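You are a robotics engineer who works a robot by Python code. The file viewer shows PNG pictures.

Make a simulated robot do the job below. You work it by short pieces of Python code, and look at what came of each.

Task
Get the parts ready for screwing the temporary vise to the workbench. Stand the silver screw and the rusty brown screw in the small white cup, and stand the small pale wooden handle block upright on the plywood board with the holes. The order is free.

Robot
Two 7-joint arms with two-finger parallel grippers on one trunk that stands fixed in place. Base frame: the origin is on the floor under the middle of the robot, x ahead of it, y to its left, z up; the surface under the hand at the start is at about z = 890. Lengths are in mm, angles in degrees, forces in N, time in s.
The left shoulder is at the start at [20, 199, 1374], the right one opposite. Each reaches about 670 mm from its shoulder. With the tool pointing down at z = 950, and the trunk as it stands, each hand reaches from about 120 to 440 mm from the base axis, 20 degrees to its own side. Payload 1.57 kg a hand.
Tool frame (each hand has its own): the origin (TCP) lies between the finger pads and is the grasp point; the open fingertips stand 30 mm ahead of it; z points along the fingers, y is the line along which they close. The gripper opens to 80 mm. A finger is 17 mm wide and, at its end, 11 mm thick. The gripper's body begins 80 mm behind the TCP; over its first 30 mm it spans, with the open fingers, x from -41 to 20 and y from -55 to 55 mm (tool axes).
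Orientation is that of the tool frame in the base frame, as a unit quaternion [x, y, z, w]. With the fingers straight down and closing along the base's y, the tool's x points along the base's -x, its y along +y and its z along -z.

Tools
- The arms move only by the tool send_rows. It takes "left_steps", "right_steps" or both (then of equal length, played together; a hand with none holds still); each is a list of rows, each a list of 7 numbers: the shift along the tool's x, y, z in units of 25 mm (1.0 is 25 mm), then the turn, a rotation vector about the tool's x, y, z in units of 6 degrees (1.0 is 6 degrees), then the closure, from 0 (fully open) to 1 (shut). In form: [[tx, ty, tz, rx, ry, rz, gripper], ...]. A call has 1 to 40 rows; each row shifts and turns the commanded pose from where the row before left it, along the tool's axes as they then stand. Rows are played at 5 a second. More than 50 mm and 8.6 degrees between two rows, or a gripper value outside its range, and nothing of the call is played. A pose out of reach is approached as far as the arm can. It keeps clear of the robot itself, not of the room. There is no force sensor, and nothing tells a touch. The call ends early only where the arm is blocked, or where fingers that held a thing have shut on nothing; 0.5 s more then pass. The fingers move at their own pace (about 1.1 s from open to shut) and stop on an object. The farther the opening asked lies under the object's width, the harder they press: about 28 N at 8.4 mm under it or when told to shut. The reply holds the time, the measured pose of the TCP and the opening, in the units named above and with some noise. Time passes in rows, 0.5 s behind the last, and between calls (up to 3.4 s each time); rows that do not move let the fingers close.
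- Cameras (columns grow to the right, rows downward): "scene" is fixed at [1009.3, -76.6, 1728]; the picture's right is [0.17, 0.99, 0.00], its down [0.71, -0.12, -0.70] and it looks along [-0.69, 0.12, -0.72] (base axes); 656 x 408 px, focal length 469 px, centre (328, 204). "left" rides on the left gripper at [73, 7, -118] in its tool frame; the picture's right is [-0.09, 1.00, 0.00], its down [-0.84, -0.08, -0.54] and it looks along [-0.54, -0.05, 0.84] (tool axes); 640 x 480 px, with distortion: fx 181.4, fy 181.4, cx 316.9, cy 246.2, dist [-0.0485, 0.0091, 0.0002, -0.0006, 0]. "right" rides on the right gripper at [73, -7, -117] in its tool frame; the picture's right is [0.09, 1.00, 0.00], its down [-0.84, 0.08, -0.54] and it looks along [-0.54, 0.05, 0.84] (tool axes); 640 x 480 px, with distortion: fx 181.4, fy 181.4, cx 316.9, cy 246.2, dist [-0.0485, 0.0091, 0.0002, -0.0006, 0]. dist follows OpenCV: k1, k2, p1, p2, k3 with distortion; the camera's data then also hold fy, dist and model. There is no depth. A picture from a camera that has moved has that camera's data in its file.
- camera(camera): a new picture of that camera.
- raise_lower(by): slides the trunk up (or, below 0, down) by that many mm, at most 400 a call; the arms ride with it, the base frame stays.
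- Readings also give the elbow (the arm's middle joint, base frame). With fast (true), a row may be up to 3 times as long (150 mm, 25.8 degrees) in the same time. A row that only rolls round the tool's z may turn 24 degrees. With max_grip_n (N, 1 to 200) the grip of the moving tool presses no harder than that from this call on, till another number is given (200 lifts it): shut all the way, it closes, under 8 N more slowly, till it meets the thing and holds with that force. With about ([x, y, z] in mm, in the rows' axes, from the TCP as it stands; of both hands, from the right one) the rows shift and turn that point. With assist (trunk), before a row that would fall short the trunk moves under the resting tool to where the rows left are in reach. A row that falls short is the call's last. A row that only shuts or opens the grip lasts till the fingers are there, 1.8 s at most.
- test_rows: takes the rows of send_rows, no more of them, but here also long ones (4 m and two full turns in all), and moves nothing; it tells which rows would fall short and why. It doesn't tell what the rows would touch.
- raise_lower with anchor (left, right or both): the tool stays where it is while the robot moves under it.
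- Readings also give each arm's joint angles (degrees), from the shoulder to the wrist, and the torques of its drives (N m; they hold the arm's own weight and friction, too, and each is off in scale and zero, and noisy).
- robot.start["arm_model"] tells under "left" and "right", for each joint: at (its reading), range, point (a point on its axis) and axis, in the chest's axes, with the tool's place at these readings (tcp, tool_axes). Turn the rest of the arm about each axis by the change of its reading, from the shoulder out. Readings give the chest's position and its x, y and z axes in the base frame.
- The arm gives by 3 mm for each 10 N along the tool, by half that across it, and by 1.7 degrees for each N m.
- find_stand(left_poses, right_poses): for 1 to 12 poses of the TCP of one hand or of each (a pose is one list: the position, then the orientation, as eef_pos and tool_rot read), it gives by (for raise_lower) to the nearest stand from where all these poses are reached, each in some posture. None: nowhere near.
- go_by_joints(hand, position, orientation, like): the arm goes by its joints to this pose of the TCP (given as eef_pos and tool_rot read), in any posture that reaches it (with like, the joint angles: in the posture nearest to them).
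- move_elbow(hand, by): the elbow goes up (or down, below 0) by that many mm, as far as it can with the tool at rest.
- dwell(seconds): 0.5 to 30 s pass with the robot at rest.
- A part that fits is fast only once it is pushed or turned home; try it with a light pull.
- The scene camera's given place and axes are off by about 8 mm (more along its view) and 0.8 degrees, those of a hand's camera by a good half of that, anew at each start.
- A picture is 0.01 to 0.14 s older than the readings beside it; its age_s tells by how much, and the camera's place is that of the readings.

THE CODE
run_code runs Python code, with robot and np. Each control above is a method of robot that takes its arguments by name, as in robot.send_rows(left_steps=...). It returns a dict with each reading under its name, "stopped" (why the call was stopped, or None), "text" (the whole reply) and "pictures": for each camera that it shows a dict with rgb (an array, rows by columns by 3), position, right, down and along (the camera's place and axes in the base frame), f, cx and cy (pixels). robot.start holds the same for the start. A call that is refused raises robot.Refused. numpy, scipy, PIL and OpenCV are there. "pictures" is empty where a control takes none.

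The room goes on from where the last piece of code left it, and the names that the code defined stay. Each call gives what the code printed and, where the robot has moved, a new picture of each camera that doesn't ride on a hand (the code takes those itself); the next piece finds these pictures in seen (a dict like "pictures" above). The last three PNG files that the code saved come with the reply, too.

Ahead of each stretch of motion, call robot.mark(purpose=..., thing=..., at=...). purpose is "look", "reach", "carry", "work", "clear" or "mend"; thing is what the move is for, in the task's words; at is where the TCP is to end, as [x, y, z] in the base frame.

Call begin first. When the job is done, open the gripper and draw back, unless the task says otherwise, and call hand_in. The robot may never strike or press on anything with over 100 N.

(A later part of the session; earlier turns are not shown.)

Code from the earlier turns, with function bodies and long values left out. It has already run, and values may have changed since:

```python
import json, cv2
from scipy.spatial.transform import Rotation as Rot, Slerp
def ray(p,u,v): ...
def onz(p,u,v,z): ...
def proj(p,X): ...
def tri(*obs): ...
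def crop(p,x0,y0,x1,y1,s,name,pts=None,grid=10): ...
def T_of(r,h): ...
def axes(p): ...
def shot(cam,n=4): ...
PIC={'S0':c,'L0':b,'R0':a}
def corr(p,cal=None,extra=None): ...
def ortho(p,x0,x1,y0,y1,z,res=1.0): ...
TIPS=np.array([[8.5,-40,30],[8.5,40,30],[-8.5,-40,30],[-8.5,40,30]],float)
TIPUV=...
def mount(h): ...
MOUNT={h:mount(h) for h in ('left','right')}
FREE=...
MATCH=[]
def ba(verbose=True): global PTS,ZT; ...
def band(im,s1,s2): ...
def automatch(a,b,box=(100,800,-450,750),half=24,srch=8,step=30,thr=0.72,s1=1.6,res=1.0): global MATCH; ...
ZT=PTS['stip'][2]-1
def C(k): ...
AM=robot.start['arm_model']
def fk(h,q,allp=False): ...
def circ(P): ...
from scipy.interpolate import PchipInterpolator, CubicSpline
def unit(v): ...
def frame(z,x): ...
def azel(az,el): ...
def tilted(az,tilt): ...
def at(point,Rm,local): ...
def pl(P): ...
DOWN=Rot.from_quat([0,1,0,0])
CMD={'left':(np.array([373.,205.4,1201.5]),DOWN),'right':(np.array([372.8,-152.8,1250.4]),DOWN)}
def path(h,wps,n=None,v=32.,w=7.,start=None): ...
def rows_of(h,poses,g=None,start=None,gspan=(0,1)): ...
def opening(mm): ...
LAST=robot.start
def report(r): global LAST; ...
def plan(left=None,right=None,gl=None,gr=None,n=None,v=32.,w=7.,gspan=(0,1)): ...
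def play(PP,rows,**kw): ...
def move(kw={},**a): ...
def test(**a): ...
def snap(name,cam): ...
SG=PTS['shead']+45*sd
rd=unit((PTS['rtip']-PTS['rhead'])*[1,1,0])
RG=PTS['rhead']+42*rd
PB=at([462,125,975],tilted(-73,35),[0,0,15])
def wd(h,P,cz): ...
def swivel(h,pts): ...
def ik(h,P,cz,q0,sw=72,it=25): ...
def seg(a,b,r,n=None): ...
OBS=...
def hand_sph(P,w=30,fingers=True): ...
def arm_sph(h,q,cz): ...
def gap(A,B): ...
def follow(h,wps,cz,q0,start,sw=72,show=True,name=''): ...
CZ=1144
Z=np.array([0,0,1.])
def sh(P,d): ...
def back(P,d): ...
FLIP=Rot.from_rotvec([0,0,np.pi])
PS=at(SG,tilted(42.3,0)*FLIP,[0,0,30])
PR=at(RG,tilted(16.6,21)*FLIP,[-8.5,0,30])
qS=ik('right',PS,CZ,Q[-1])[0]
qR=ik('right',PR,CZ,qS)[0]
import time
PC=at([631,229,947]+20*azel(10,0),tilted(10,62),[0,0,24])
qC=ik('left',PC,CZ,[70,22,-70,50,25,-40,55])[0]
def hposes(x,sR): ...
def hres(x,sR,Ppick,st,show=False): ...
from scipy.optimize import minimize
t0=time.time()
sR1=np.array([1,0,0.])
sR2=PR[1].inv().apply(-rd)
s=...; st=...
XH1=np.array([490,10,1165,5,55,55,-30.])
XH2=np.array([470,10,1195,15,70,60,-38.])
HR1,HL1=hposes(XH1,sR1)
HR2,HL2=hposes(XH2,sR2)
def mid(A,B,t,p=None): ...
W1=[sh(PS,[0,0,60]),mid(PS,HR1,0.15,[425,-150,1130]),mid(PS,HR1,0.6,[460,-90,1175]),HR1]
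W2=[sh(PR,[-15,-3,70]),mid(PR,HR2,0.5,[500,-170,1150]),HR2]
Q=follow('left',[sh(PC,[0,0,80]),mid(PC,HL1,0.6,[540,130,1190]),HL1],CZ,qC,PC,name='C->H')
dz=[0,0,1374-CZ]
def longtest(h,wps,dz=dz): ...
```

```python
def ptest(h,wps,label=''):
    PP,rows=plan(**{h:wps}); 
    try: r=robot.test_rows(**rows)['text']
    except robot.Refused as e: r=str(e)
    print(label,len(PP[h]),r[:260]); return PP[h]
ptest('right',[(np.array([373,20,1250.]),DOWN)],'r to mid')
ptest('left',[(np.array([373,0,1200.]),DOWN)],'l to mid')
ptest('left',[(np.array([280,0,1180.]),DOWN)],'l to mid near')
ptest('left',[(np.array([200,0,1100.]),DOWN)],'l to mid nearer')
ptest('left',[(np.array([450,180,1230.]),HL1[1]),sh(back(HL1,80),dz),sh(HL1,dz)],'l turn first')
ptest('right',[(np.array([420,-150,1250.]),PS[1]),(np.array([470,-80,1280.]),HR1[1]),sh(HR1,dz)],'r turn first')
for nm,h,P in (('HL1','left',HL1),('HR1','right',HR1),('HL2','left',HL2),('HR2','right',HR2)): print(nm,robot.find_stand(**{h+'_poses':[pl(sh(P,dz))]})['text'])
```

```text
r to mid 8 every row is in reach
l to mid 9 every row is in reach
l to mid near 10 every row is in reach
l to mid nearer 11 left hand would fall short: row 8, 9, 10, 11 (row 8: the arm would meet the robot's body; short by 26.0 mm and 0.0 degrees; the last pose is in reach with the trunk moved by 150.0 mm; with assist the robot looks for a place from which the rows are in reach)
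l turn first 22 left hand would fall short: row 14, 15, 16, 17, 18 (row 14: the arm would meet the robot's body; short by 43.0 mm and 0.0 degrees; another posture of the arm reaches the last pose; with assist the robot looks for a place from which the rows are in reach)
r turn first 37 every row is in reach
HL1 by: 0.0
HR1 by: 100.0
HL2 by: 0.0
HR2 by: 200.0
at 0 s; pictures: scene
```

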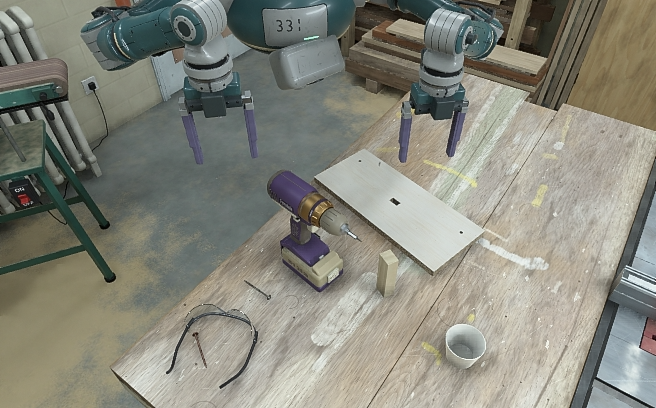

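```python
def longtest(h,wps,dz,pre=[]):
    r=robot.test_rows(**{h+'_steps':rows_of(h,pre+[sh(p,[0,0,dz]) for p in wps])}); print(h,dz,r['text'][:230])
for d in (230,200,170,130,100):
    longtest('right',[PS]+W1,d,[sh(PS,[0,0,300])])
    longtest('right',[PR]+W2[:1],d,[sh(PS,[0,0,300])]) if d>190 else None
    longtest('right',W2[1:],d,[sh(PS,[0,0,300])])
    longtest('left',[back(HL1,80),HL1,back(HL2,80),HL2],d,[(np.array([450,180,1230.]),HL1[1])])
```

```text
right 230 right hand would fall short: row 4, 5, 6 (row 4: the arm would meet the robot's body; short by 77.0 mm and 6.0 degrees; another posture of the arm reaches the last pose; with assist the robot looks for a place from which the rows 
right 230 every row is in reach
right 230 right hand would fall short: row 2, 3 (row 2: the arm would meet the robot's body; short by 148.0 mm and 72.0 degrees; the last pose is in reach with the trunk moved by 150.0 mm; with assist the robot looks for a place from which 
left 230 left hand would fall short: row 2, 3, 4, 5 (row 2: the arm would meet the robot's body; short by 183.0 mm and 0.0 degrees; another posture of the arm reaches the last pose; with assist the robot looks for a place from which the ro
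right 200 right hand would fall short: row 4, 5 (row 4: the arm would meet the robot's body; short by 48.0 mm and 4.0 degrees; another posture of the arm reaches the last pose; with assist the robot looks for a place from which the rows are
right 200 every row is in reach
right 200 right hand would fall short: row 2, 3 (row 2: the arm would meet the robot's body; short by 123.0 mm and 69.0 degrees; another posture of the arm reaches the last pose; with assist the robot looks for a place from which the rows a
left 200 left hand would fall short: row 2, 3, 4, 5 (row 2: the arm would meet the robot's body; short by 154.0 mm and 0.0 degrees; another posture of the arm reaches the last pose; with assist the robot looks for a place from which the ro
right 170 right hand would fall short: row 4 (row 4: the arm would meet the robot's body; short by 7.0 mm and 0.0 degrees; another posture of the arm reaches the last pose; with assist the robot looks for a place from which the rows are in 
right 170 right hand would fall short: row 2, 3 (row 2: the arm would meet the robot's body; short by 97.0 mm and 64.0 degrees; another posture of the arm reaches the last pose; with assist the robot looks for a place from which the rows ar
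left 170 left hand would fall short: row 2, 3, 4, 5 (row 2: the arm would meet the robot's body; short by 125.0 mm and 0.0 degrees; another posture of the arm reaches the last pose; with assist the robot looks for a place from which the ro
right 130 every row is in reach
right 130 right hand would fall short: row 2, 3 (row 2: the arm would meet the robot's body; short by 76.0 mm and 61.0 degrees; another posture of the arm reaches the last pose; with assist the robot looks for a place from which the rows ar
left 130 left hand would fall short: row 2, 3, 4, 5 (row 2: the arm would meet the robot's body; short by 84.0 mm and 0.0 degrees; another posture of the arm reaches the last pose; with assist the robot looks for a place from which the row
right 100 every row is in reach
right 100 right hand would fall short: row 2, 3 (row 2: the arm would meet the robot's body; short by 61.0 mm and 56.0 degrees; another posture of the arm reaches the last pose; with assist the robot looks for a place from which the rows ar
left 100 left hand would fall short: row 2 (row 2: the arm would meet the robot's body; short by 45.0 mm and 0.0 degrees; another posture of the arm reaches the last pose; with assist the robot looks for a place from which the rows are in
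at 0 s; pictures: scene
```

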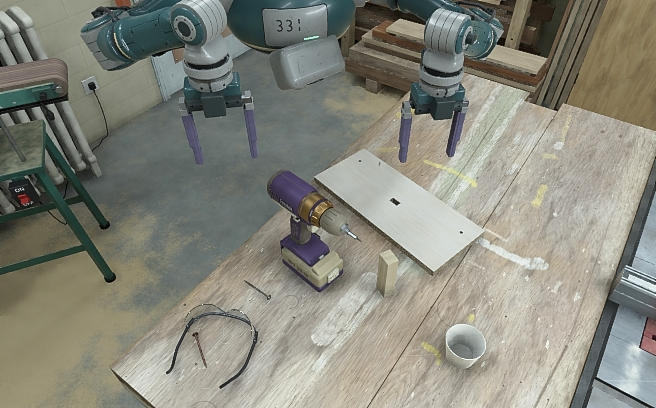

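```python
import re
def probe(h,wps,label='',v=20,w=7):
    PP,rows=plan(**{h:wps},v=v,w=w)
    if len(PP[h])>40: PP,rows=plan(**{h:wps},n=40)
    r=robot.test_rows(**rows)['text']; m=re.search(r'\(row (\d+): ([^;]*);([^;]*)',r)
    q=np.array(LAST[h+'_joint angles']); cz=LAST['chest position'][2]
    k=int(m.group(1)) if m else len(PP[h])
    for P in PP[h][:k]: q,_=ik(h,P,cz,q,None)
    pts=fk(h,q,True)[2]
    print(label,k,'/',len(PP[h]),m.groups()[1:] if m else 'ok','tcp',PP[h][k-1][0].round(),'q',q.round(),'wrist',pts[5].round(),'elbow',pts[3].round(),'sw',round(swivel(h,pts)))
for h,s in (('left',1),('right',-1)):
    R_=tilted(-30*s,60)*(FLIP if h=='right' else Rot.identity())
    for wx,wy in ((270,150),(330,150),(400,150),(270,250),(330,250),(400,250),(330,330)):
        P=at([wx,wy*s,1340],R_,[0,0,-210]); 
        pre=[(np.array([400,-170,1230.]),PS[1])] if h=='right' else []
        probe(h,pre+[P,sh(P,[0,0,250])],f'{h} {wx} {wy}')
```

```text
left 270 150 17 / 24 ("the arm would meet the robot's body", ' short by 14.0 mm and 0.0 degrees') tcp [ 428.   59. 1328.] q [ 69.  38. -50. 124.  48. -78.  42.] wrist [270. 150.  59.] elbow [213. 332. -56.] sw 61
left 330 150 19 / 24 ("the arm would meet the robot's body", ' short by 10.0 mm and 0.0 degrees') tcp [ 488.   59. 1375.] q [ 79.  30. -49. 102.  54. -75.  30.] wrist [330. 150. 105.] elbow [235. 303. -25.] sw 58
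left 400 150 24 / 27 ("the arm would meet the robot's body", ' short by 26.0 mm and 0.0 degrees') tcp [ 558.   59. 1429.] q [ 92.  17. -49.  66.  60. -70.  11.] wrist [400. 150. 159.] elbow [253. 252.  27.] sw 53
left 270 250 17 / 24 ("the arm would meet the robot's body", ' short by 20.0 mm and 0.0 degrees') tcp [ 428.  159. 1328.] q [ 59.  60. -37. 124.  65. -65.  26.] wrist [270. 250.  59.] elbow [145. 398. -51.] sw 63
left 330 250 18 / 24 ("the arm would meet the robot's body", ' short by 11.0 mm and 0.0 degrees') tcp [ 488.  159. 1351.] q [ 69.  48. -40. 104.  66. -67.  15.] wrist [330. 250.  81.] elbow [188. 366. -44.] sw 56
left 400 250 22 / 25 ("the arm would meet the robot's body", ' short by 24.0 mm and 0.0 degrees') tcp [ 558.  159. 1429.] q [ 90.  30. -43.  66.  69. -72.  -3.] wrist [400. 250. 160.] elbow [236. 304.  19.] sw 47
left 330 330 21 / 24 ("the arm would meet the robot's body", ' short by 18.0 mm and 0.0 degrees') tcp [ 488.  239. 1427.] q [ 81.  51. -34.  86.  81. -78.  -2.] wrist [330. 330. 158.] elbow [183. 376.  -3.] sw 46
right 270 150 35 / 40 ("the arm would meet the robot's body", ' short by 5.0 mm and 0.0 degrees') tcp [ 428.  -59. 1317.] q [  71.   41.  -55.  125. -133.   73.   46.] wrist [ 270. -150.   48.] elbow [ 208. -340.  -49.] sw 66
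right 330 150 37 / 40 ("the arm would meet the robot's body", ' short by 20.0 mm and 0.0 degrees') tcp [ 488.  -59. 1395.] q [  85.   31.  -53.   99. -121.   74.   31.] wrist [ 330. -150.  126.] elbow [ 236. -306.   -2.] sw 62
right 400 150 38 / 40 ("the arm would meet the robot's body", ' short by 20.0 mm and 0.0 degrees') tcp [ 558.  -59. 1438.] q [  96.   18.  -53.   64. -116.   68.   11.] wrist [ 400. -150.  169.] elbow [ 251. -253.   40.] sw 58
right 270 250 35 / 40 ("the arm would meet the robot's body", ' short by 12.0 mm and 0.0 degrees') tcp [ 428. -159. 1317.] q [  64.   64.  -47.  125. -115.   58.   29.] wrist [ 270. -250.   48.] elbow [ 136. -406.  -36.] sw 70
right 330 250 36 / 40 ("the arm would meet the robot's body", ' short by 25.0 mm and 0.0 degrees') tcp [ 488. -159. 1354.] q [  74.   51.  -48.  104. -111.   63.   17.] wrist [ 330. -250.   85.] elbow [ 183. -373.  -28.] sw 62
right 400 250 38 / 40 ("the arm would meet the robot's body", ' short by 41.0 mm and 0.0 degrees') tcp [ 558. -159. 1438.] q [  94.   31.  -49.   63. -106.   70.   -3.] wrist [ 400. -250.  169.] elbow [ 233. -306.   34.] sw 52
right 330 330 37 / 40 ("the arm would meet the robot's body", ' short by 30.0 mm and 0.0 degrees') tcp [ 488. -239. 1395.] q [ 79.  58. -43.  91. -95.  68.  -1.] wrist [ 330. -330.  126.] elbow [ 164. -392.   -8.] sw 57
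at 0 s; pictures: scene
```

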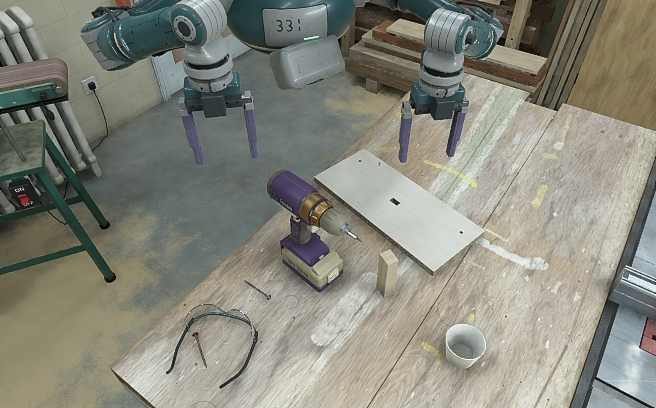

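```python
CZ=1284
XH1=np.array([500,10,1165,5,58,53,-33.]); XH2=np.array([480,0,1190,15,72,58,-40.])
hres(XH1,sR1,PS,{'r':[90,25,-70,50,-60,70,0],'l':[90,25,-70,50,60,-70,50]},True)
hres(XH2,sR2,PR,{'r':[90,25,-70,50,-50,70,140],'l':[90,25,-70,50,60,-70,50]},True)
def tryH(XH1,XH2):
    global HR1,HL1,HR2,HL2,W1,W2
    HR1,HL1=hposes(XH1,sR1); HR2,HL2=hposes(XH2,sR2)
    W1=[sh(PS,[0,0,60]),mid(PS,HR1,0.1,[420,-155,1130]),mid(PS,HR1,0.6,[460,-95,1180]),HR1]
    Q=follow('right',W1,CZ,qS,PS,name='S->H',sw=65)
    W2=[sh(PR,[0,0,140]),mid(PR,HR2,0.5,[500,-170,1150]),HR2]
    Q=follow('right',W2[1:],CZ,qR,W2[0],name='R->H',sw=65)
    Q=follow('left',[back(HL1,80),HL1],CZ,qC,sh(PC,[0,0,180]),name='C->H1',sw=62)
    Q=follow('left',[back(HL2,80),HL2],CZ,qC,sh(PC,[0,0,180]),name='C->H2',sw=62)
    longtest('right',[PS]+W1+[back(HR1,60)]+W2,90,[sh(PS,[0,0,300])])
    longtest('left',[back(HL1,80),HL1,sh(PC,[0,0,180]),back(HL2,80),HL2],90)
tryH(XH1,XH2)
XH1=np.array([490,10,1150,5,45,53,-33.]); XH2=np.array([470,0,1180,20,68,50,-45.])
tryH(XH1,XH2)
```

```text
[ 500.   10. 1165.    5.   58.   53.  -33.] qr [ 69.  36. -68.  83. -71.  32. -12.] ql [ 75.  33. -69. 103.  42. -53.  61.] [66. 77. 71.] 72 38 zR [ 0.44  0.84 -0.32] zL [ 0.76 -0.48 -0.44]
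[ 480.    0. 1190.   15.   72.   58.  -40.] qr [ 84.  27. -70.  59. -55.  65. 139.] ql [ 70.  34. -71. 118.  15. -60.  76.] [83. 69. 86.] 148 37 zR [ 0.14  0.86 -0.49] zL [ 0.87 -0.43 -0.24]
S->H 18 end [ 64.  34. -59.  83. -78.  37. -10.] j5-7 min [-122.   37.  -10.] max [-78. 105.   2.] step 9.0 {'drill': 29, 'block': 188} e 0.0
R->H 24 end [  86.   15. -244.  -33.  122.   74.  129.] j5-7 min [-110.   74.  -14.] max [122. 105. 129.] step 52.0 {'drill': 77, 'block': 214} e 43.5
C->H1 14 end [ 67.  30. -58. 103.  40. -59.  54.] j5-7 min [ 20. -80.  51.] max [ 46. -56.  60.] step 16.0 {'drill': 77, 'block': 126} e 0.0
C->H2 15 end [ 62.  30. -60. 118.  15. -63.  66.] j5-7 min [ 15. -86.  52.] max [ 22. -56.  68.] step 18.0 {'drill': 69, 'block': 123} e 0.4
right 90 right hand would fall short: row 9, 10 (row 9: the arm is stretched; short by 112.0 mm and 63.0 degrees; another posture of the arm reaches the last pose; with assist the robot looks for a place from which the rows are in reach)
left 90 left hand would fall short: row 1 (row 1: the arm would meet the robot's body; short by 116.0 mm and 37.0 degrees; another posture of the arm reaches the last pose; with assist the robot looks for a place from which the rows are i
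S->H 18 end [ 67.  32. -60.  79. -77.  46.   0.] j5-7 min [-122.   46.   -5.] max [-77. 106.   3.] step 9.0 {'drill': 30, 'block': 175} e 0.0
R->H 24 end [  86.   16. -244.  -40.  116.   73.  138.] j5-7 min [-110.   73.  -13.] max [122. 103. 138.] step 58.0 {'drill': 67, 'block': 205} e 39.8
C->H1 13 end [ 71.  28. -58.  95.  55. -64.  51.] j5-7 min [ 21. -82.  51.] max [ 61. -56.  59.] step 16.0 {'drill': 71, 'block': 128} e 0.0
C->H2 15 end [ 60.  31. -60. 120.  16. -63.  70.] j5-7 min [ 16. -86.  52.] max [ 24. -56.  72.] step 19.0 {'drill': 69, 'block': 123} e 0.4
right 90 right hand would fall short: row 9, 10 (row 9: the arm is stretched; short by 108.0 mm and 61.0 degrees; another posture of the arm reaches the last pose; with assist the robot looks for a place from which the rows are in reach)
left 90 every row is in reach
at 0 s; pictures: scene
```

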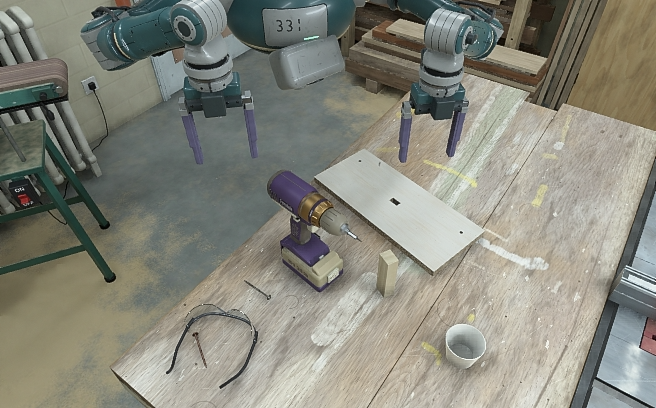

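```python
def path(h,wps,n=None,v=32.,w=7.,start=None):
    P=[start or CMD[h]]+list(wps); off=np.array(PIVOT[h],float)
    d=[max(np.linalg.norm(b[0]-a[0])/v,np.linalg.norm(b[0]+b[1].apply(off)-a[0]-a[1].apply(off))/v,np.degrees((a[1].inv()*b[1]).magnitude())/w,1e-3) for a,b in zip(P,P[1:])]
    s=np.r_[0,np.cumsum(d)]
    fp=PchipInterpolator(s,np.array([p[0]+p[1].apply(off) for p in P])); fr=Slerp(s,Rot.concatenate([p[1] for p in P]))
    n=n or int(np.ceil(s[-1]))+2
    wt=np.ones(n)
    if n>=3: wt[0]=wt[-1]=0.35
    if n>=5: wt[1]=wt[-2]=0.7
    u=np.minimum(np.cumsum(wt)/wt.sum()*s[-1],s[-1])
    return [(fp(x)-fr(x).apply(off),fr(x)) for x in u]
PIVOT={'left':[0,0,0],'right':[0,0,0]}
A=sh(PS,[0,0,135]); wr=[mid(CMD['right'],A,0.6,[398,-158,1170]),A]
WL=back(HL1,80)
follow('right',wr,1374,LAST['right_joint angles'],CMD['right']); follow('left',[WL],1374,LAST['left_joint angles'],CMD['left'],sw=62)
r=test(left=[WL],right=wr,gl=opening(30),gr=opening(30))
if 'every row' in r['text']:
    robot.mark(purpose='reach',thing='silver screw',at=PS[0].tolist())
    move(left=[WL],right=wr,gl=opening(30),gr=opening(30))
    snap('R1','right');snap('L1','left');snap('S1','scene')
    crop(PIC['R1'],0,0,640,400,2,'a.png',grid=50);crop(PIC['L1'],0,0,640,400,2,'b.png',grid=50);crop(PIC['S1'],120,0,520,408,3,'c.png',grid=50)
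```

```text
22 end [  64.   25.  -72.   70. -114.   88.   -0.] j5-7 min [-114.   88. -122.] max [-92. 112.  -0.] step 6.0 {'drill': 51, 'block': 241} e 0.2
 10 end [ 57.  41. -53. 115.  50. -63.  55.] j5-7 min [  50. -113.   46.] max [ 75. -63.  55.] step 7.0 {'drill': 100, 'block': 181} e 0.0
22 rows: every row is in reach
t 4.9 stopped None chest [0.9, 0.7, 1374.8]
left [ 443.6   61.9 1231.1] err [ 0.3 -0.9 -0.4] [-0.11  0.1   0.31] w 30.2 q [55.1, 39.5, -50.7, 114.9, 48.9, -64.3, 53.8] elbow [194.2, 335.2, 1276.6] tau [7.08, 1.55, 4.2, 2.09, -0.32, 0.65, 0.0]
right [ 406.2 -148.7 1052.8] err [-1.3  1.6 -0.1] [-0.32 -0.12 -0.21] w 29.9 q [72.5, 26.7, -87.6, 70.8, -103.3, 79.8, 3.0] elbow [234.5, -281.6, 1306.0] tau [8.44, 0.9, 3.41, 0.76, -0.1, -0.11, 0.05]
at 5 s; pictures: scene, a.png, b.png, c.png
```

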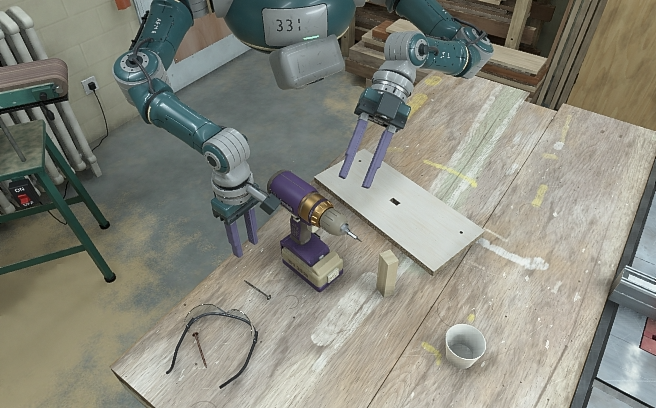

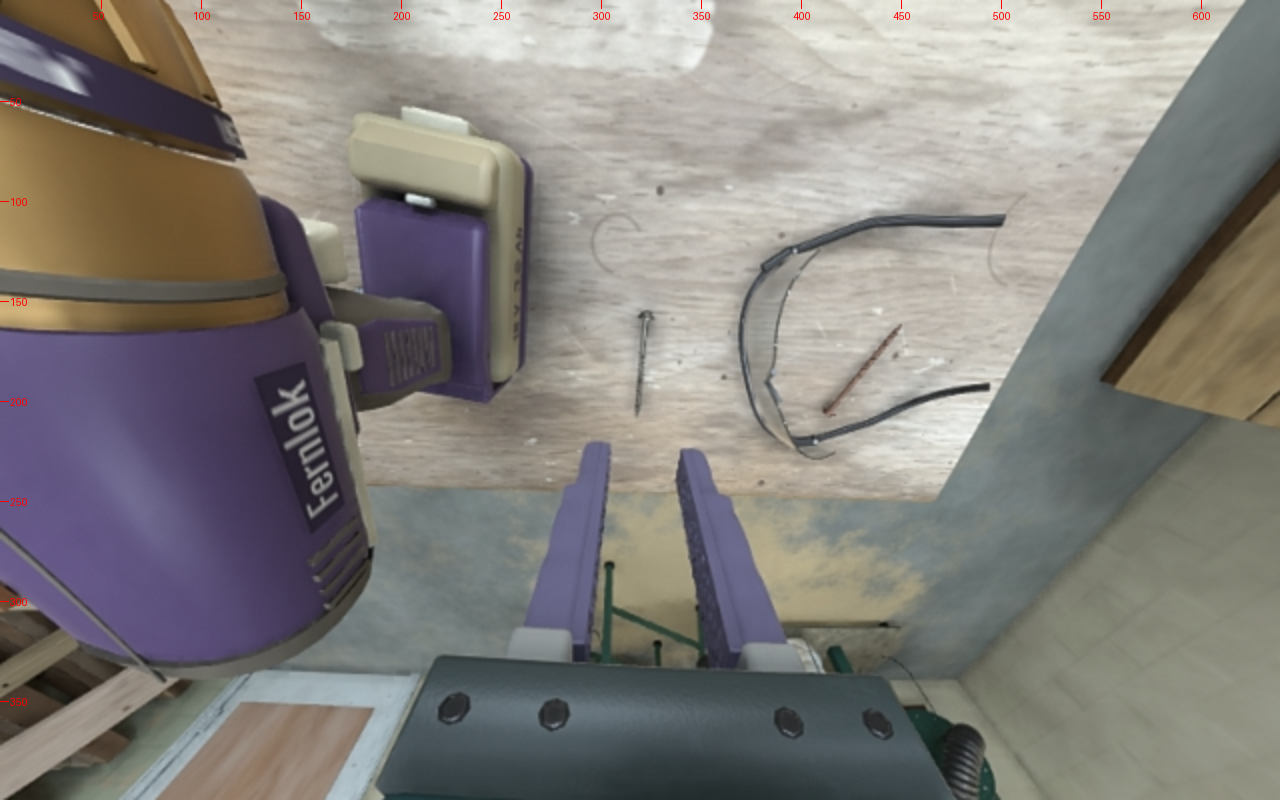

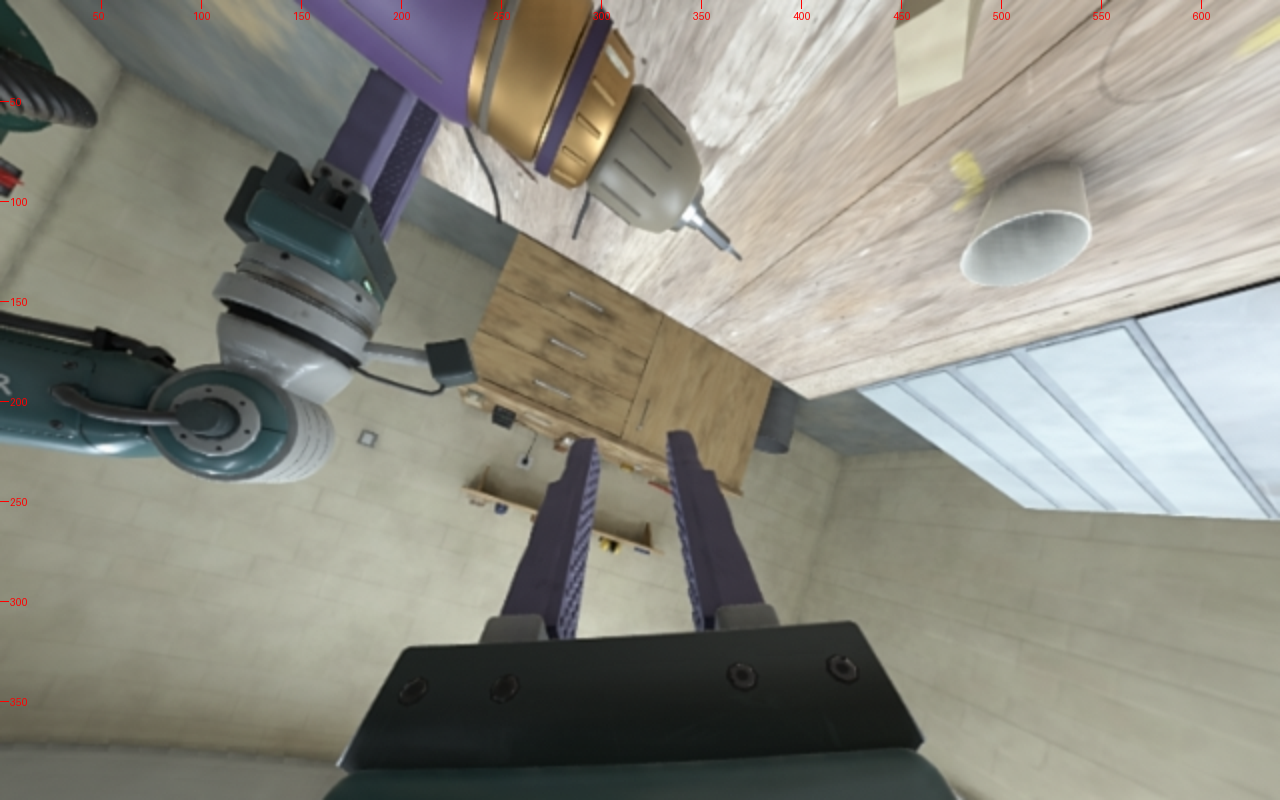

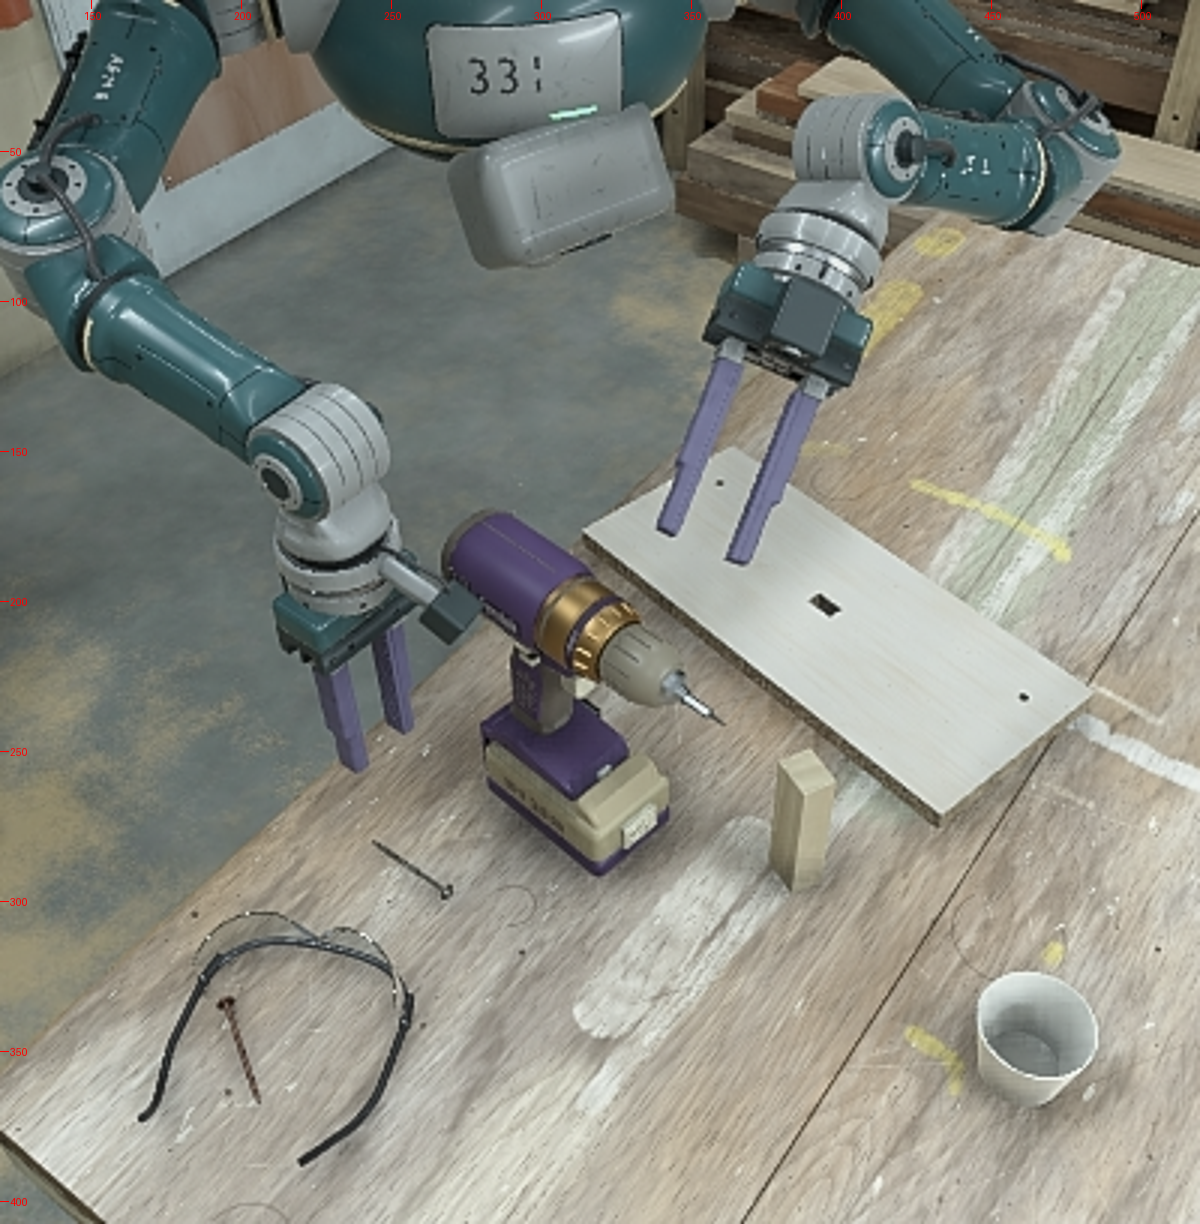

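```python
r=robot.raise_lower(by=-90,anchor='left'); CMD['right']=sh(CMD['right'],[0,0,-90]); report(r)
snap('R2','right');snap('S2','scene')
crop(PIC['R2'],0,0,640,400,2,'a.png',grid=50)
crop(PIC['R2'],280,150,370,260,10,'b.png',grid=10)
crop(PIC['R1'],295,140,465,230,8,'c.png',grid=10)
for k in PIC:
    if 'tool' in PIC[k]:
        t,Rm=PIC[k]['tool'];p=PIC[k]; print(k,Rm.inv().apply(p['position']-t).round(2), Rm.inv().apply([p['right'],p['along']]).round(4).tolist())
```

```text
t 7.0 stopped None chest [0.3, -0.7, 1285.1]
left [ 443.9   63.1 1231.6] err [0.6 0.3 0.1] [-0.11  0.1   0.31] w 30.2 q [70.4, 36.4, -46.7, 112.0, 60.6, -76.4, 54.4] elbow [220.8, 326.4, 1231.9] tau [7.6, 1.05, 3.82, 0.88, -0.41, 0.63, 0.01]
right [ 407.8 -149.8  963. ] err [0.3 0.5 0.1] [-0.17 -0.19 -0.1 ] w 29.9 q [73.2, 26.9, -88.8, 71.0, -102.5, 79.2, 3.1] elbow [232.9, -281.4, 1218.0] tau [8.1, -0.15, 3.41, 0.43, -0.07, -0.08, -0.01]
L0 [  72.3    6.3 -117.4] [[-0.0916, 0.9958, 0.0003], [-0.5398, -0.0499, 0.8403]]
R0 [  74.45   -7.98 -117.93] [[0.0925, 0.9957, -0.0017], [-0.5389, 0.0515, 0.8408]]
R1 [  72.25   -6.35 -117.29] [[0.0909, 0.9959, 0.0006], [-0.5392, 0.0488, 0.8409]]
L1 [  71.28    6.89 -116.79] [[-0.0938, 0.9955, 0.0007], [-0.54, -0.0515, 0.8401]]
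R2 [  72.9    -8.21 -117.41] [[0.0897, 0.996, -0.0], [-0.5412, 0.0488, 0.8395]]
at 7 s; pictures: scene, a.png, b.png, c.png
```

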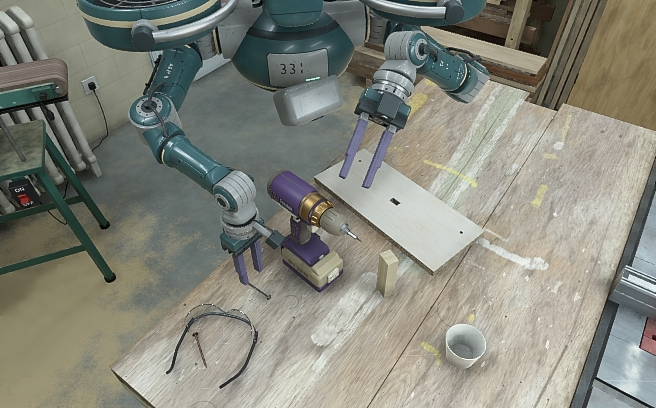

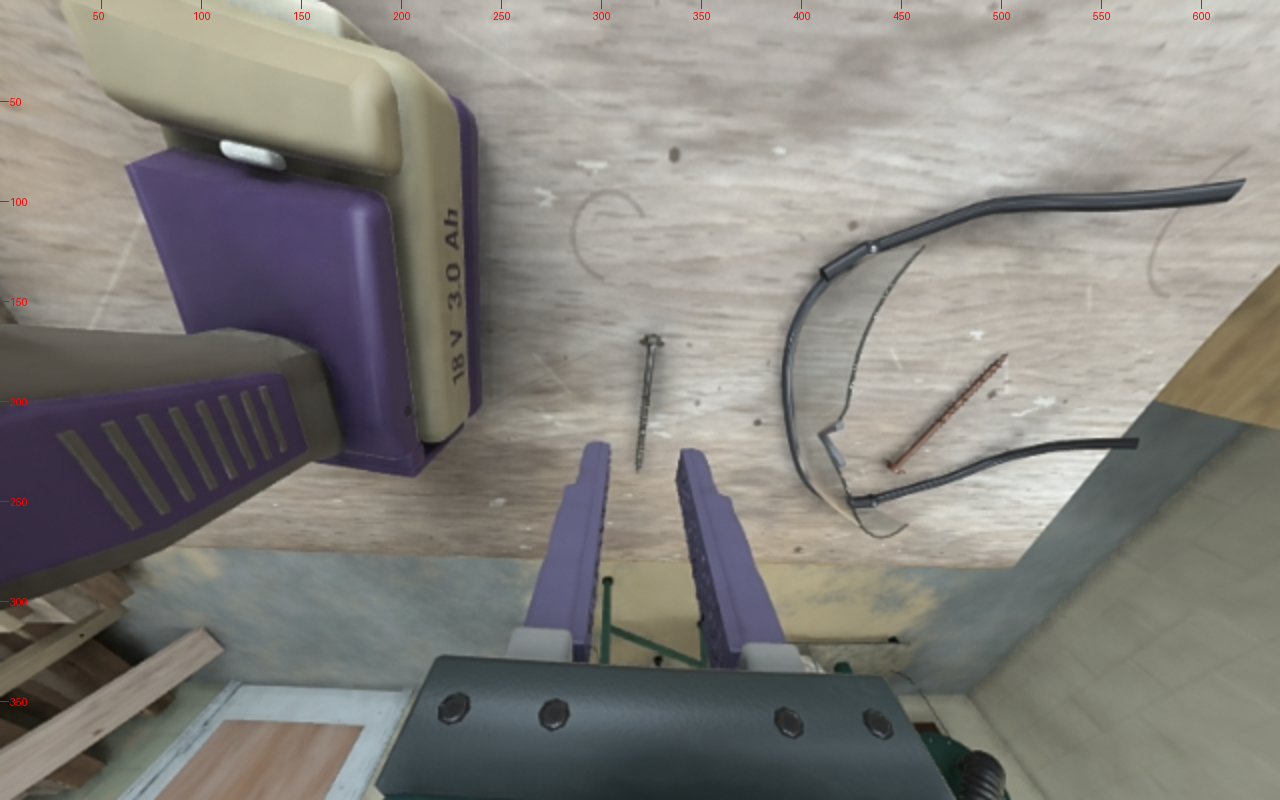

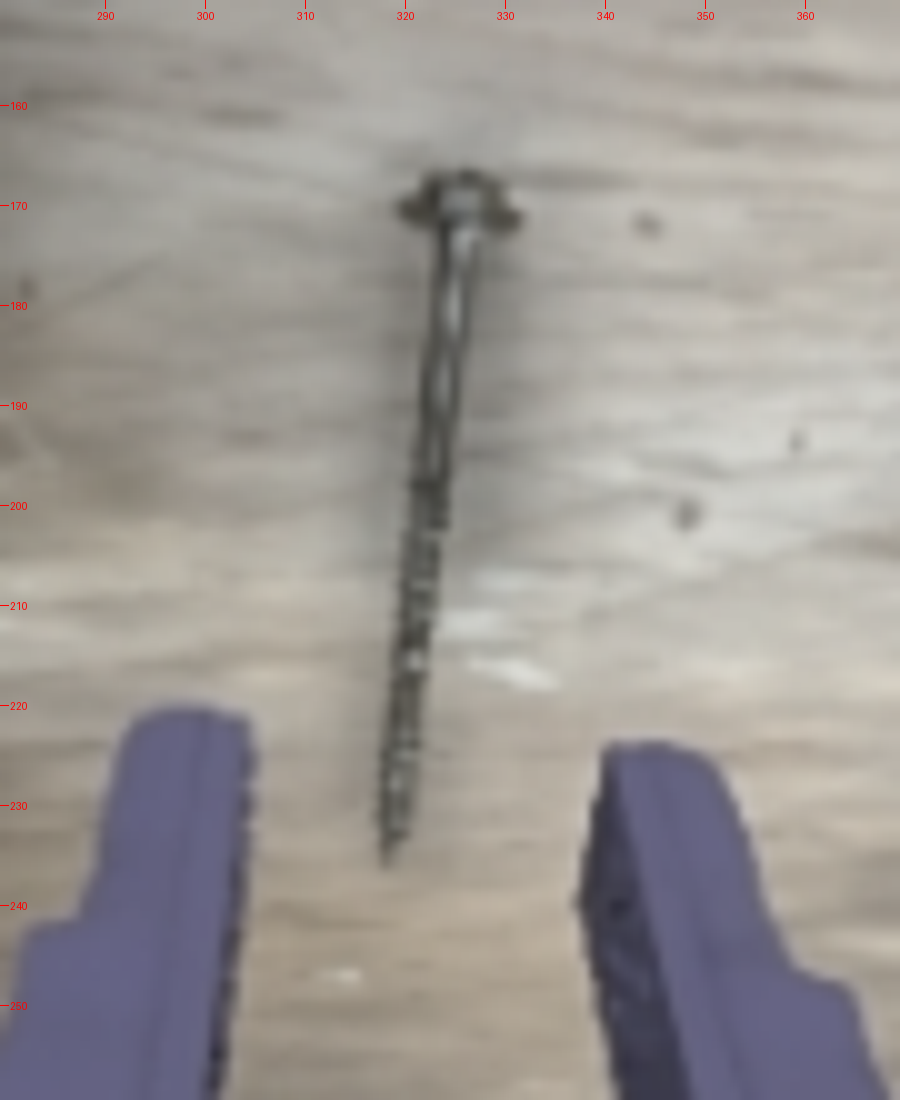

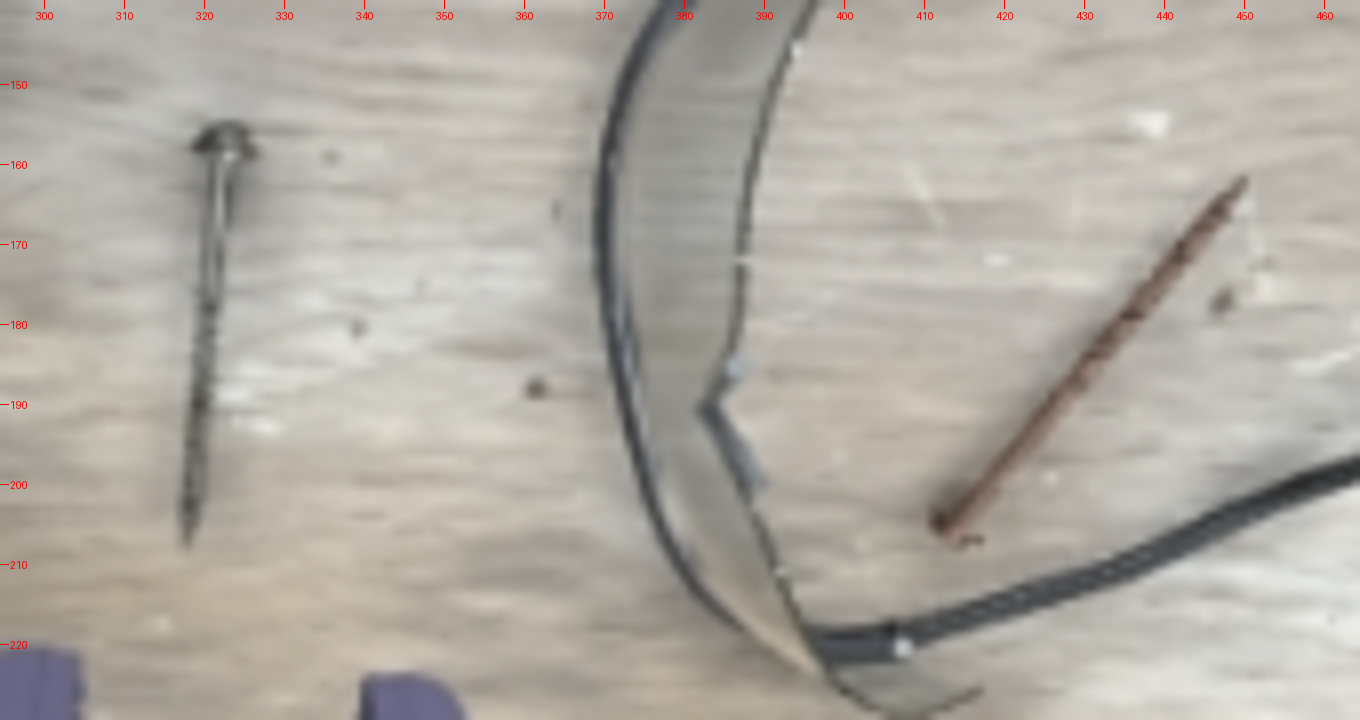

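```python
MOUNT['left']['position']=np.array([72.7,6.7,-117.5]); MOUNT['right']['position']=np.array([72.7,-6.7,-117.5])
def toolpose(k):
    p=PIC[k]; m=MOUNT[p['cam']]; Rm=axes(p)*axes(m).inv(); return p['position']-Rm.apply(m['position']),Rm
for k in ('L0','R0','L1','R1','R2'): print(k,toolpose(k)[0].round(2),PIC[k]['tool'][0],np.degrees((toolpose(k)[1]*PIC[k]['tool'][1].inv()).as_rotvec()).round(2))
print(CMD['right'][0],np.degrees((toolpose('R2')[1]*CMD['right'][1].inv()).as_rotvec()).round(2))
KNOWN=[]
for k,uvs in (('R0',[(199.3,163.8),(254.2,157.3)]),('L0',[(402,162.2),(450,156.4)])):
    t,Rm=toolpose(k)
    for y,uv in zip((-44.5,44.5),uvs): KNOWN.append(('S0',t+Rm.apply([-8.5,y,30]),uv,1.0))
FREE['stip'].update(R1=(317.8,207.8),R2=(318,236)); FREE['shead'].update(R1=(322.6,158),R2=(325.4,170.3))
FREE['rtip'].update(R1=(450.2,161.6)); FREE['rhead'].update(R1=(413.3,205.8))
box=(250,750,-450,150)
print(automatch('S0','R1',box),automatch('R0','R1',box),automatch('R1','R2',box,s1=1.0,half=16,step=18),automatch('S0','R2',box,half=20,step=24),automatch('S0','L1',(450,800,-200,400),s1=2))
ba()
crop(PIC['R2'],430,165,520,250,10,'a.png',grid=10)
crop(PIC['S2'],250,60,360,140,8,'b.png',grid=10)
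S=C('S0'); S_=dict(S); S_['position']=S['position']+[0,0,90]
```

```text
L0 [ 373.26  204.97 1201.28] [ 372.9  205.4 1201.4] [-0.01  0.02 -0.  ]
R0 [ 371.18 -153.93 1250.54] [ 373.1 -152.9 1250.2] [0.09 0.08 0.05]
L1 [ 445.02   61.61 1231.69] [ 443.6   61.9 1231.1] [ 0.06 -0.07 -0.11]
R1 [ 406.11 -149.07 1052.5 ] [ 406.2 -148.7 1052.8] [ 0.08 -0.02 -0.04]
R2 [ 406.74 -148.56  962.98] [ 407.8 -149.8  963. ] [-0.05  0.05 -0.11]
[ 407.52889048 -150.29684641  962.85453235] [-0.22 -0.14 -0.21]
3 8 35 4 8
{'scene': [-7.79, 5.48, -0.21, 0.85, -0.35, 0.3], 'left': [0.19, 0.46, -0.75, 0.16, 0.31, -0.0], 'right': [-3.76, -6.16, 1.2, -0.43, -0.03, 0.25]}
ZT 887.91 +- 0.72
{'prior': (48, 0.86), 'tips': (16, 1.53), 'known': (8, 1.13), 'free': (64, 0.27), 'S0L0': (198, 1.5), 'S0R0': (240, 0.29), 'L0R0': (164, 0.33), 'S0R1': (6, 0.4), 'R0R1': (16, 0.59), 'R1R2': (70, 1.31), 'S0R2': (8, 0.36), 'S0L1': (16, 0.6)}
stip [ 385.3 -169.3  891.6]
shead [ 439.9 -120.3  892.7]
rhead [ 500.  -269.8  893.8]
rtip [ 572.8 -248.2  888.8]
gtip [ 627.3 -218.9  915.4]
slot [221.5 210.9 904.9]
hole [347.6 334.9 905.8]
corner [443.8 236.4 905.5]
cup [630.4 228.5 940. ]
btop [461.  124.4 999. ]
dtip [ 484.7   59.4 1087.7]
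at 7 s; pictures: a.png, b.png
```

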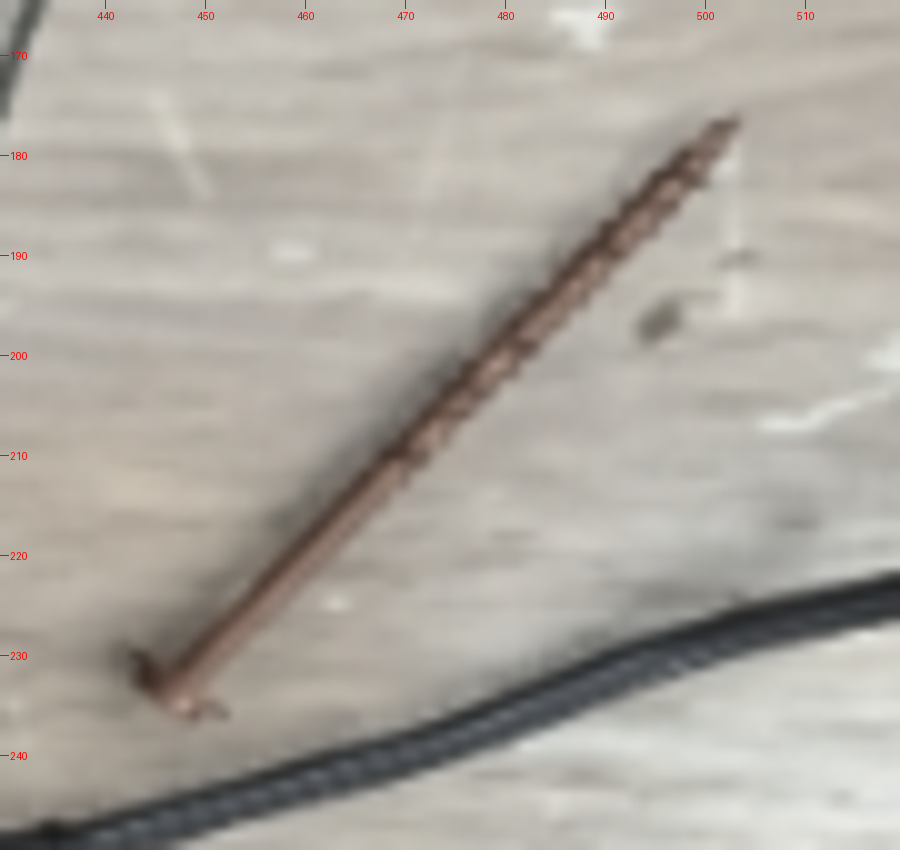

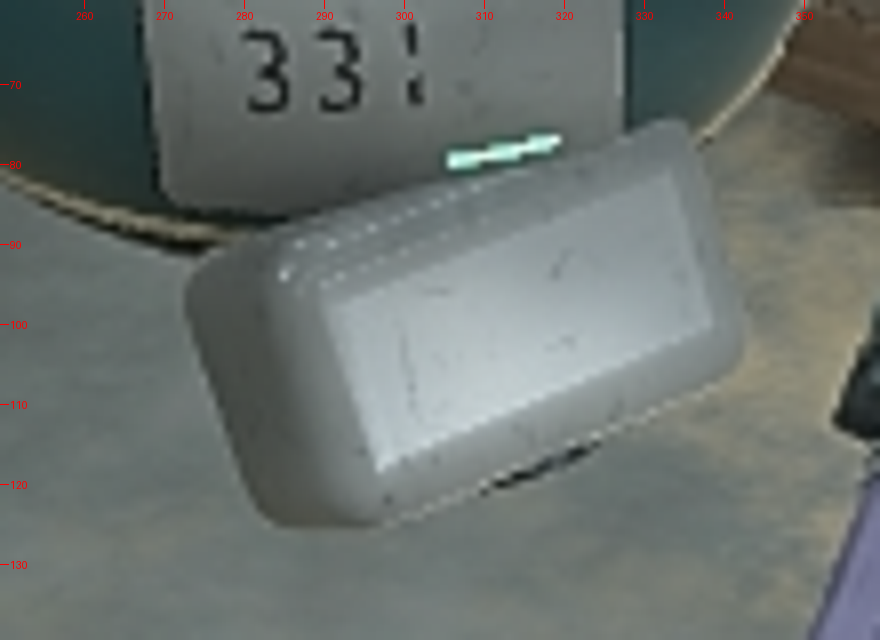

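```python
print('belly slit at chest 1374:',tri((S,314.5,81.3),(S_,317,118)),tri((S,296,88.5),(S_,298,125)))
FREE['rtip'].update(R2=(503.2,176.4)); FREE['rhead'].update(R2=(446.5,233.6))
def blob(k,W,rad=4,sign=-1):
    # centroid of a dark spot near world point W, from the top view
    p=C(k); res=0.25; im=ortho(p,W[0]-8,W[0]+8,W[1]-8,W[1]+8,ZT,res); g=cv2.cvtColor(im,cv2.COLOR_RGB2GRAY).astype(np.float32)*sign
    g=cv2.GaussianBlur(g,(0,0),5)-cv2.GaussianBlur(g,(0,0),16); i,j=np.unravel_index(g[12:-12,12:-12].argmax(),(40,40))
    return proj(p,[W[0]-8+(i+12)*res,W[1]-8+(j+12)*res,ZT])
SP=[onz(C('R2'),*u,ZT) for u in [(336.5,76.5),(425.5,112),(398,273.5),(378,210.5),(495.3,196.7)]]
for W in SP:
    o={k:blob(k,W) for k in ('S0','R1','R2')}; print(W.round(1),[onz(C(k),*o[k],ZT)[:2].round(1).tolist() for k in o],tri(*[(C(k),*o[k]) for k in o]))
    MATCH+=[('R2',o['R2'],'S0',o['S0']),('R2',o['R2'],'R1',o['R1'])]*2
TIPUV['right']+=np.array([[.5,0],[-.5,0],[.5,0],[-.5,0]]);TIPUV['left']+=np.array([[.5,0],[-.5,0],[.5,0],[-.5,0]])
def prune(th=1.2):
    global MATCH
    CC={k:C(k) for k in PIC}; n=len(MATCH)
    MATCH=[m for m in MATCH if np.linalg.norm(proj(CC[m[2]],onz(CC[m[0]],*m[1],ZT))-m[3])<th]; print('pruned',n-len(MATCH))
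prune(); ba()
for h in MOUNT: print(h,(proj(corr(MOUNT[h]),TIPS)-TIPUV[h]).round(2).tolist(),corr(MOUNT[h])['position'])
print({k:PIC[k]['extra'].round(2).tolist() for k in PIC if 'extra' in PIC[k]})
```

```text
belly slit at chest 1374: (array([ 161.5,   29.8, 1223.8]), [1.5, 1.5]) (array([ 168.8,  -11.5, 1215.8]), [0.4, 0.4])
[493.2 -73.8 887.9] [[493.5, -74.1], [493.2, -74.1], [493.2, -74.3]] (array([493.3, -74.1, 887.6]), [0.1, 0.1, 0.2])
[ 535.5 -143.2  887.9] [[536.2, -144.0], [536.0, -143.7], [536.0, -143.7]] (array([ 536.1, -143.9,  887.6]), [0.1, 0.1, 0.1])
[ 424.6 -292.   887.9] [[423.9, -294.8], [424.4, -293.8], [424.1, -294.0]] (array([ 424.1, -294.5,  887.5]), [0.5, 0.4, 0.0])
[ 454.7 -192.3  887.9] [[453.9, -193.3], [454.7, -193.0], [454.7, -193.0]] (array([ 454.6, -192.9,  888.6]), [0.3, 0.1, 0.2])
[ 561.1 -267.4  887.9] [[561.1, -268.2], [561.3, -267.7], [561.1, -267.7]] (array([ 561.2, -267.9,  887.8]), [0.3, 0.2, 0.1])
pruned 3
{'scene': [-7.2, 5.36, -1.13, 0.87, -0.37, 0.29], 'left': [0.07, 0.49, -1.45, 0.14, 0.34, -0.01], 'right': [-3.81, -6.06, 0.33, -0.45, -0.04, 0.23]}
ZT 888.27 +- 0.67
{'prior': (48, 0.75), 'tips': (16, 1.1), 'known': (8, 1.01), 'free': (68, 0.26), 'S0L0': (194, 0.14), 'S0R0': (240, 0.29), 'L0R0': (164, 0.33), 'S0R1': (6, 0.32), 'R0R1': (16, 0.57), 'R1R2': (68, 0.19), 'S0R2': (8, 0.35), 'S0L1': (16, 0.65), 'R2S0': (20, 0.27), 'R2R1': (20, 0.21)}
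stip [ 385.3 -169.3  892. ]
shead [ 439.9 -120.2  893.1]
rhead [ 500.1 -269.9  894.2]
rtip [ 572.9 -248.2  889.6]
gtip [ 627.6 -218.8  915.8]
slot [221.2 211.1 905.4]
hole [347.4 335.3 906.3]
corner [443.7 236.7 905.9]
cup [630.5 228.9 940.4]
btop [460.9 124.7 999.4]
dtip [ 484.7   59.8 1088.1]
left [[0.68, -0.11], [-0.63, -0.25], [0.39, 0.46], [-0.82, 0.35]] [  73.0643224     6.80646454 -118.98231887]
right [[0.07, -0.2], [-0.17, -0.45], [-0.21, 0.58], [-0.54, -0.28]] [  77.24482088  -10.94048513 -113.93307507]
{'L0': [0.07, 0.02, -0.17, -0.07, 0.02, -0.0], 'R0': [0.38, 0.18, 0.03, -0.02, 0.07, -0.02], 'R1': [0.13, -0.16, -0.16, 0.0, -0.02, 0.02], 'L1': [0.09, -0.41, -0.31, 0.19, -0.01, 0.01], 'R2': [0.3, 0.48, 0.05, -0.02, 0.01, 0.02]}
at 7 s; pictures: none, as the robot has not moved
```

```python
sd=unit((PTS['stip']-PTS['shead'])*[1,1,0]); SG=PTS['shead']+46*sd; SG[2]=ZT+0.4
azS=np.degrees(np.arctan2(-sd[1],-sd[0])); PS=at(SG,tilted(azS,0)*FLIP,[0,0,30]); print(PS[0],azS)
robot.mark(purpose='reach',thing='silver screw',at=PS[0].tolist())
move(right=[PS],n=6,gr=opening(18))
snap('R3','right');snap('S3','scene')
crop(PIC['R3'],270,170,380,280,9,'a.png',pts=proj(C('R3'),[PTS['stip'],PTS['shead']]))
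crop(PIC['S3'],220,250,290,310,12,'b.png')
print(automatch('R2','R3',box,s1=1.0,half=14,step=14)); prune(); ba(False); print(ZT,toolpose('R3')[0],PIC['R3']['extra'])
pc=C('R3'); mm=corr(MOUNT['right']); Rm=axes(pc)*axes(mm).inv(); print('tips',(pc['position']+Rm.apply(TIPS-mm['position']))[:,2]-ZT)
```

```text
[ 405.66538485 -150.9619066   918.66618356] 41.94590100081191
t 8.5 stopped None chest [0.3, -0.7, 1285.1]
left [ 443.9   63.1 1231.4] err [ 0.6  0.3 -0.1] [-0.07 -0.03  0.23] w 30.2 q [70.4, 36.5, -46.8, 112.0, 60.6, -76.3, 54.4] elbow [220.8, 326.4, 1231.9] tau [7.58, 0.68, 4.17, 0.85, -0.29, 0.6, 0.02]
right [ 404.8 -149.6  921. ] err [-0.9  1.4  2.3] [-0.17 -0.19  0.25] w 18.0 q [68.3, 23.9, -90.3, 64.1, -104.6, 73.4, 0.4] elbow [233.4, -271.5, 1199.7] tau [7.06, 0.49, 2.67, 0.06, -0.24, -0.25, -0.06]
42
pruned 34
888.217475292748 [ 405.62519567 -148.25010032  920.74862642] [ 0.14337587  0.34133575  0.21731301 -0.01856955  0.01383384 -0.002545  ]
tips [2.32918373 2.78603537 2.33674869 2.79360033]
at 8 s; pictures: scene, a.png, b.png
```

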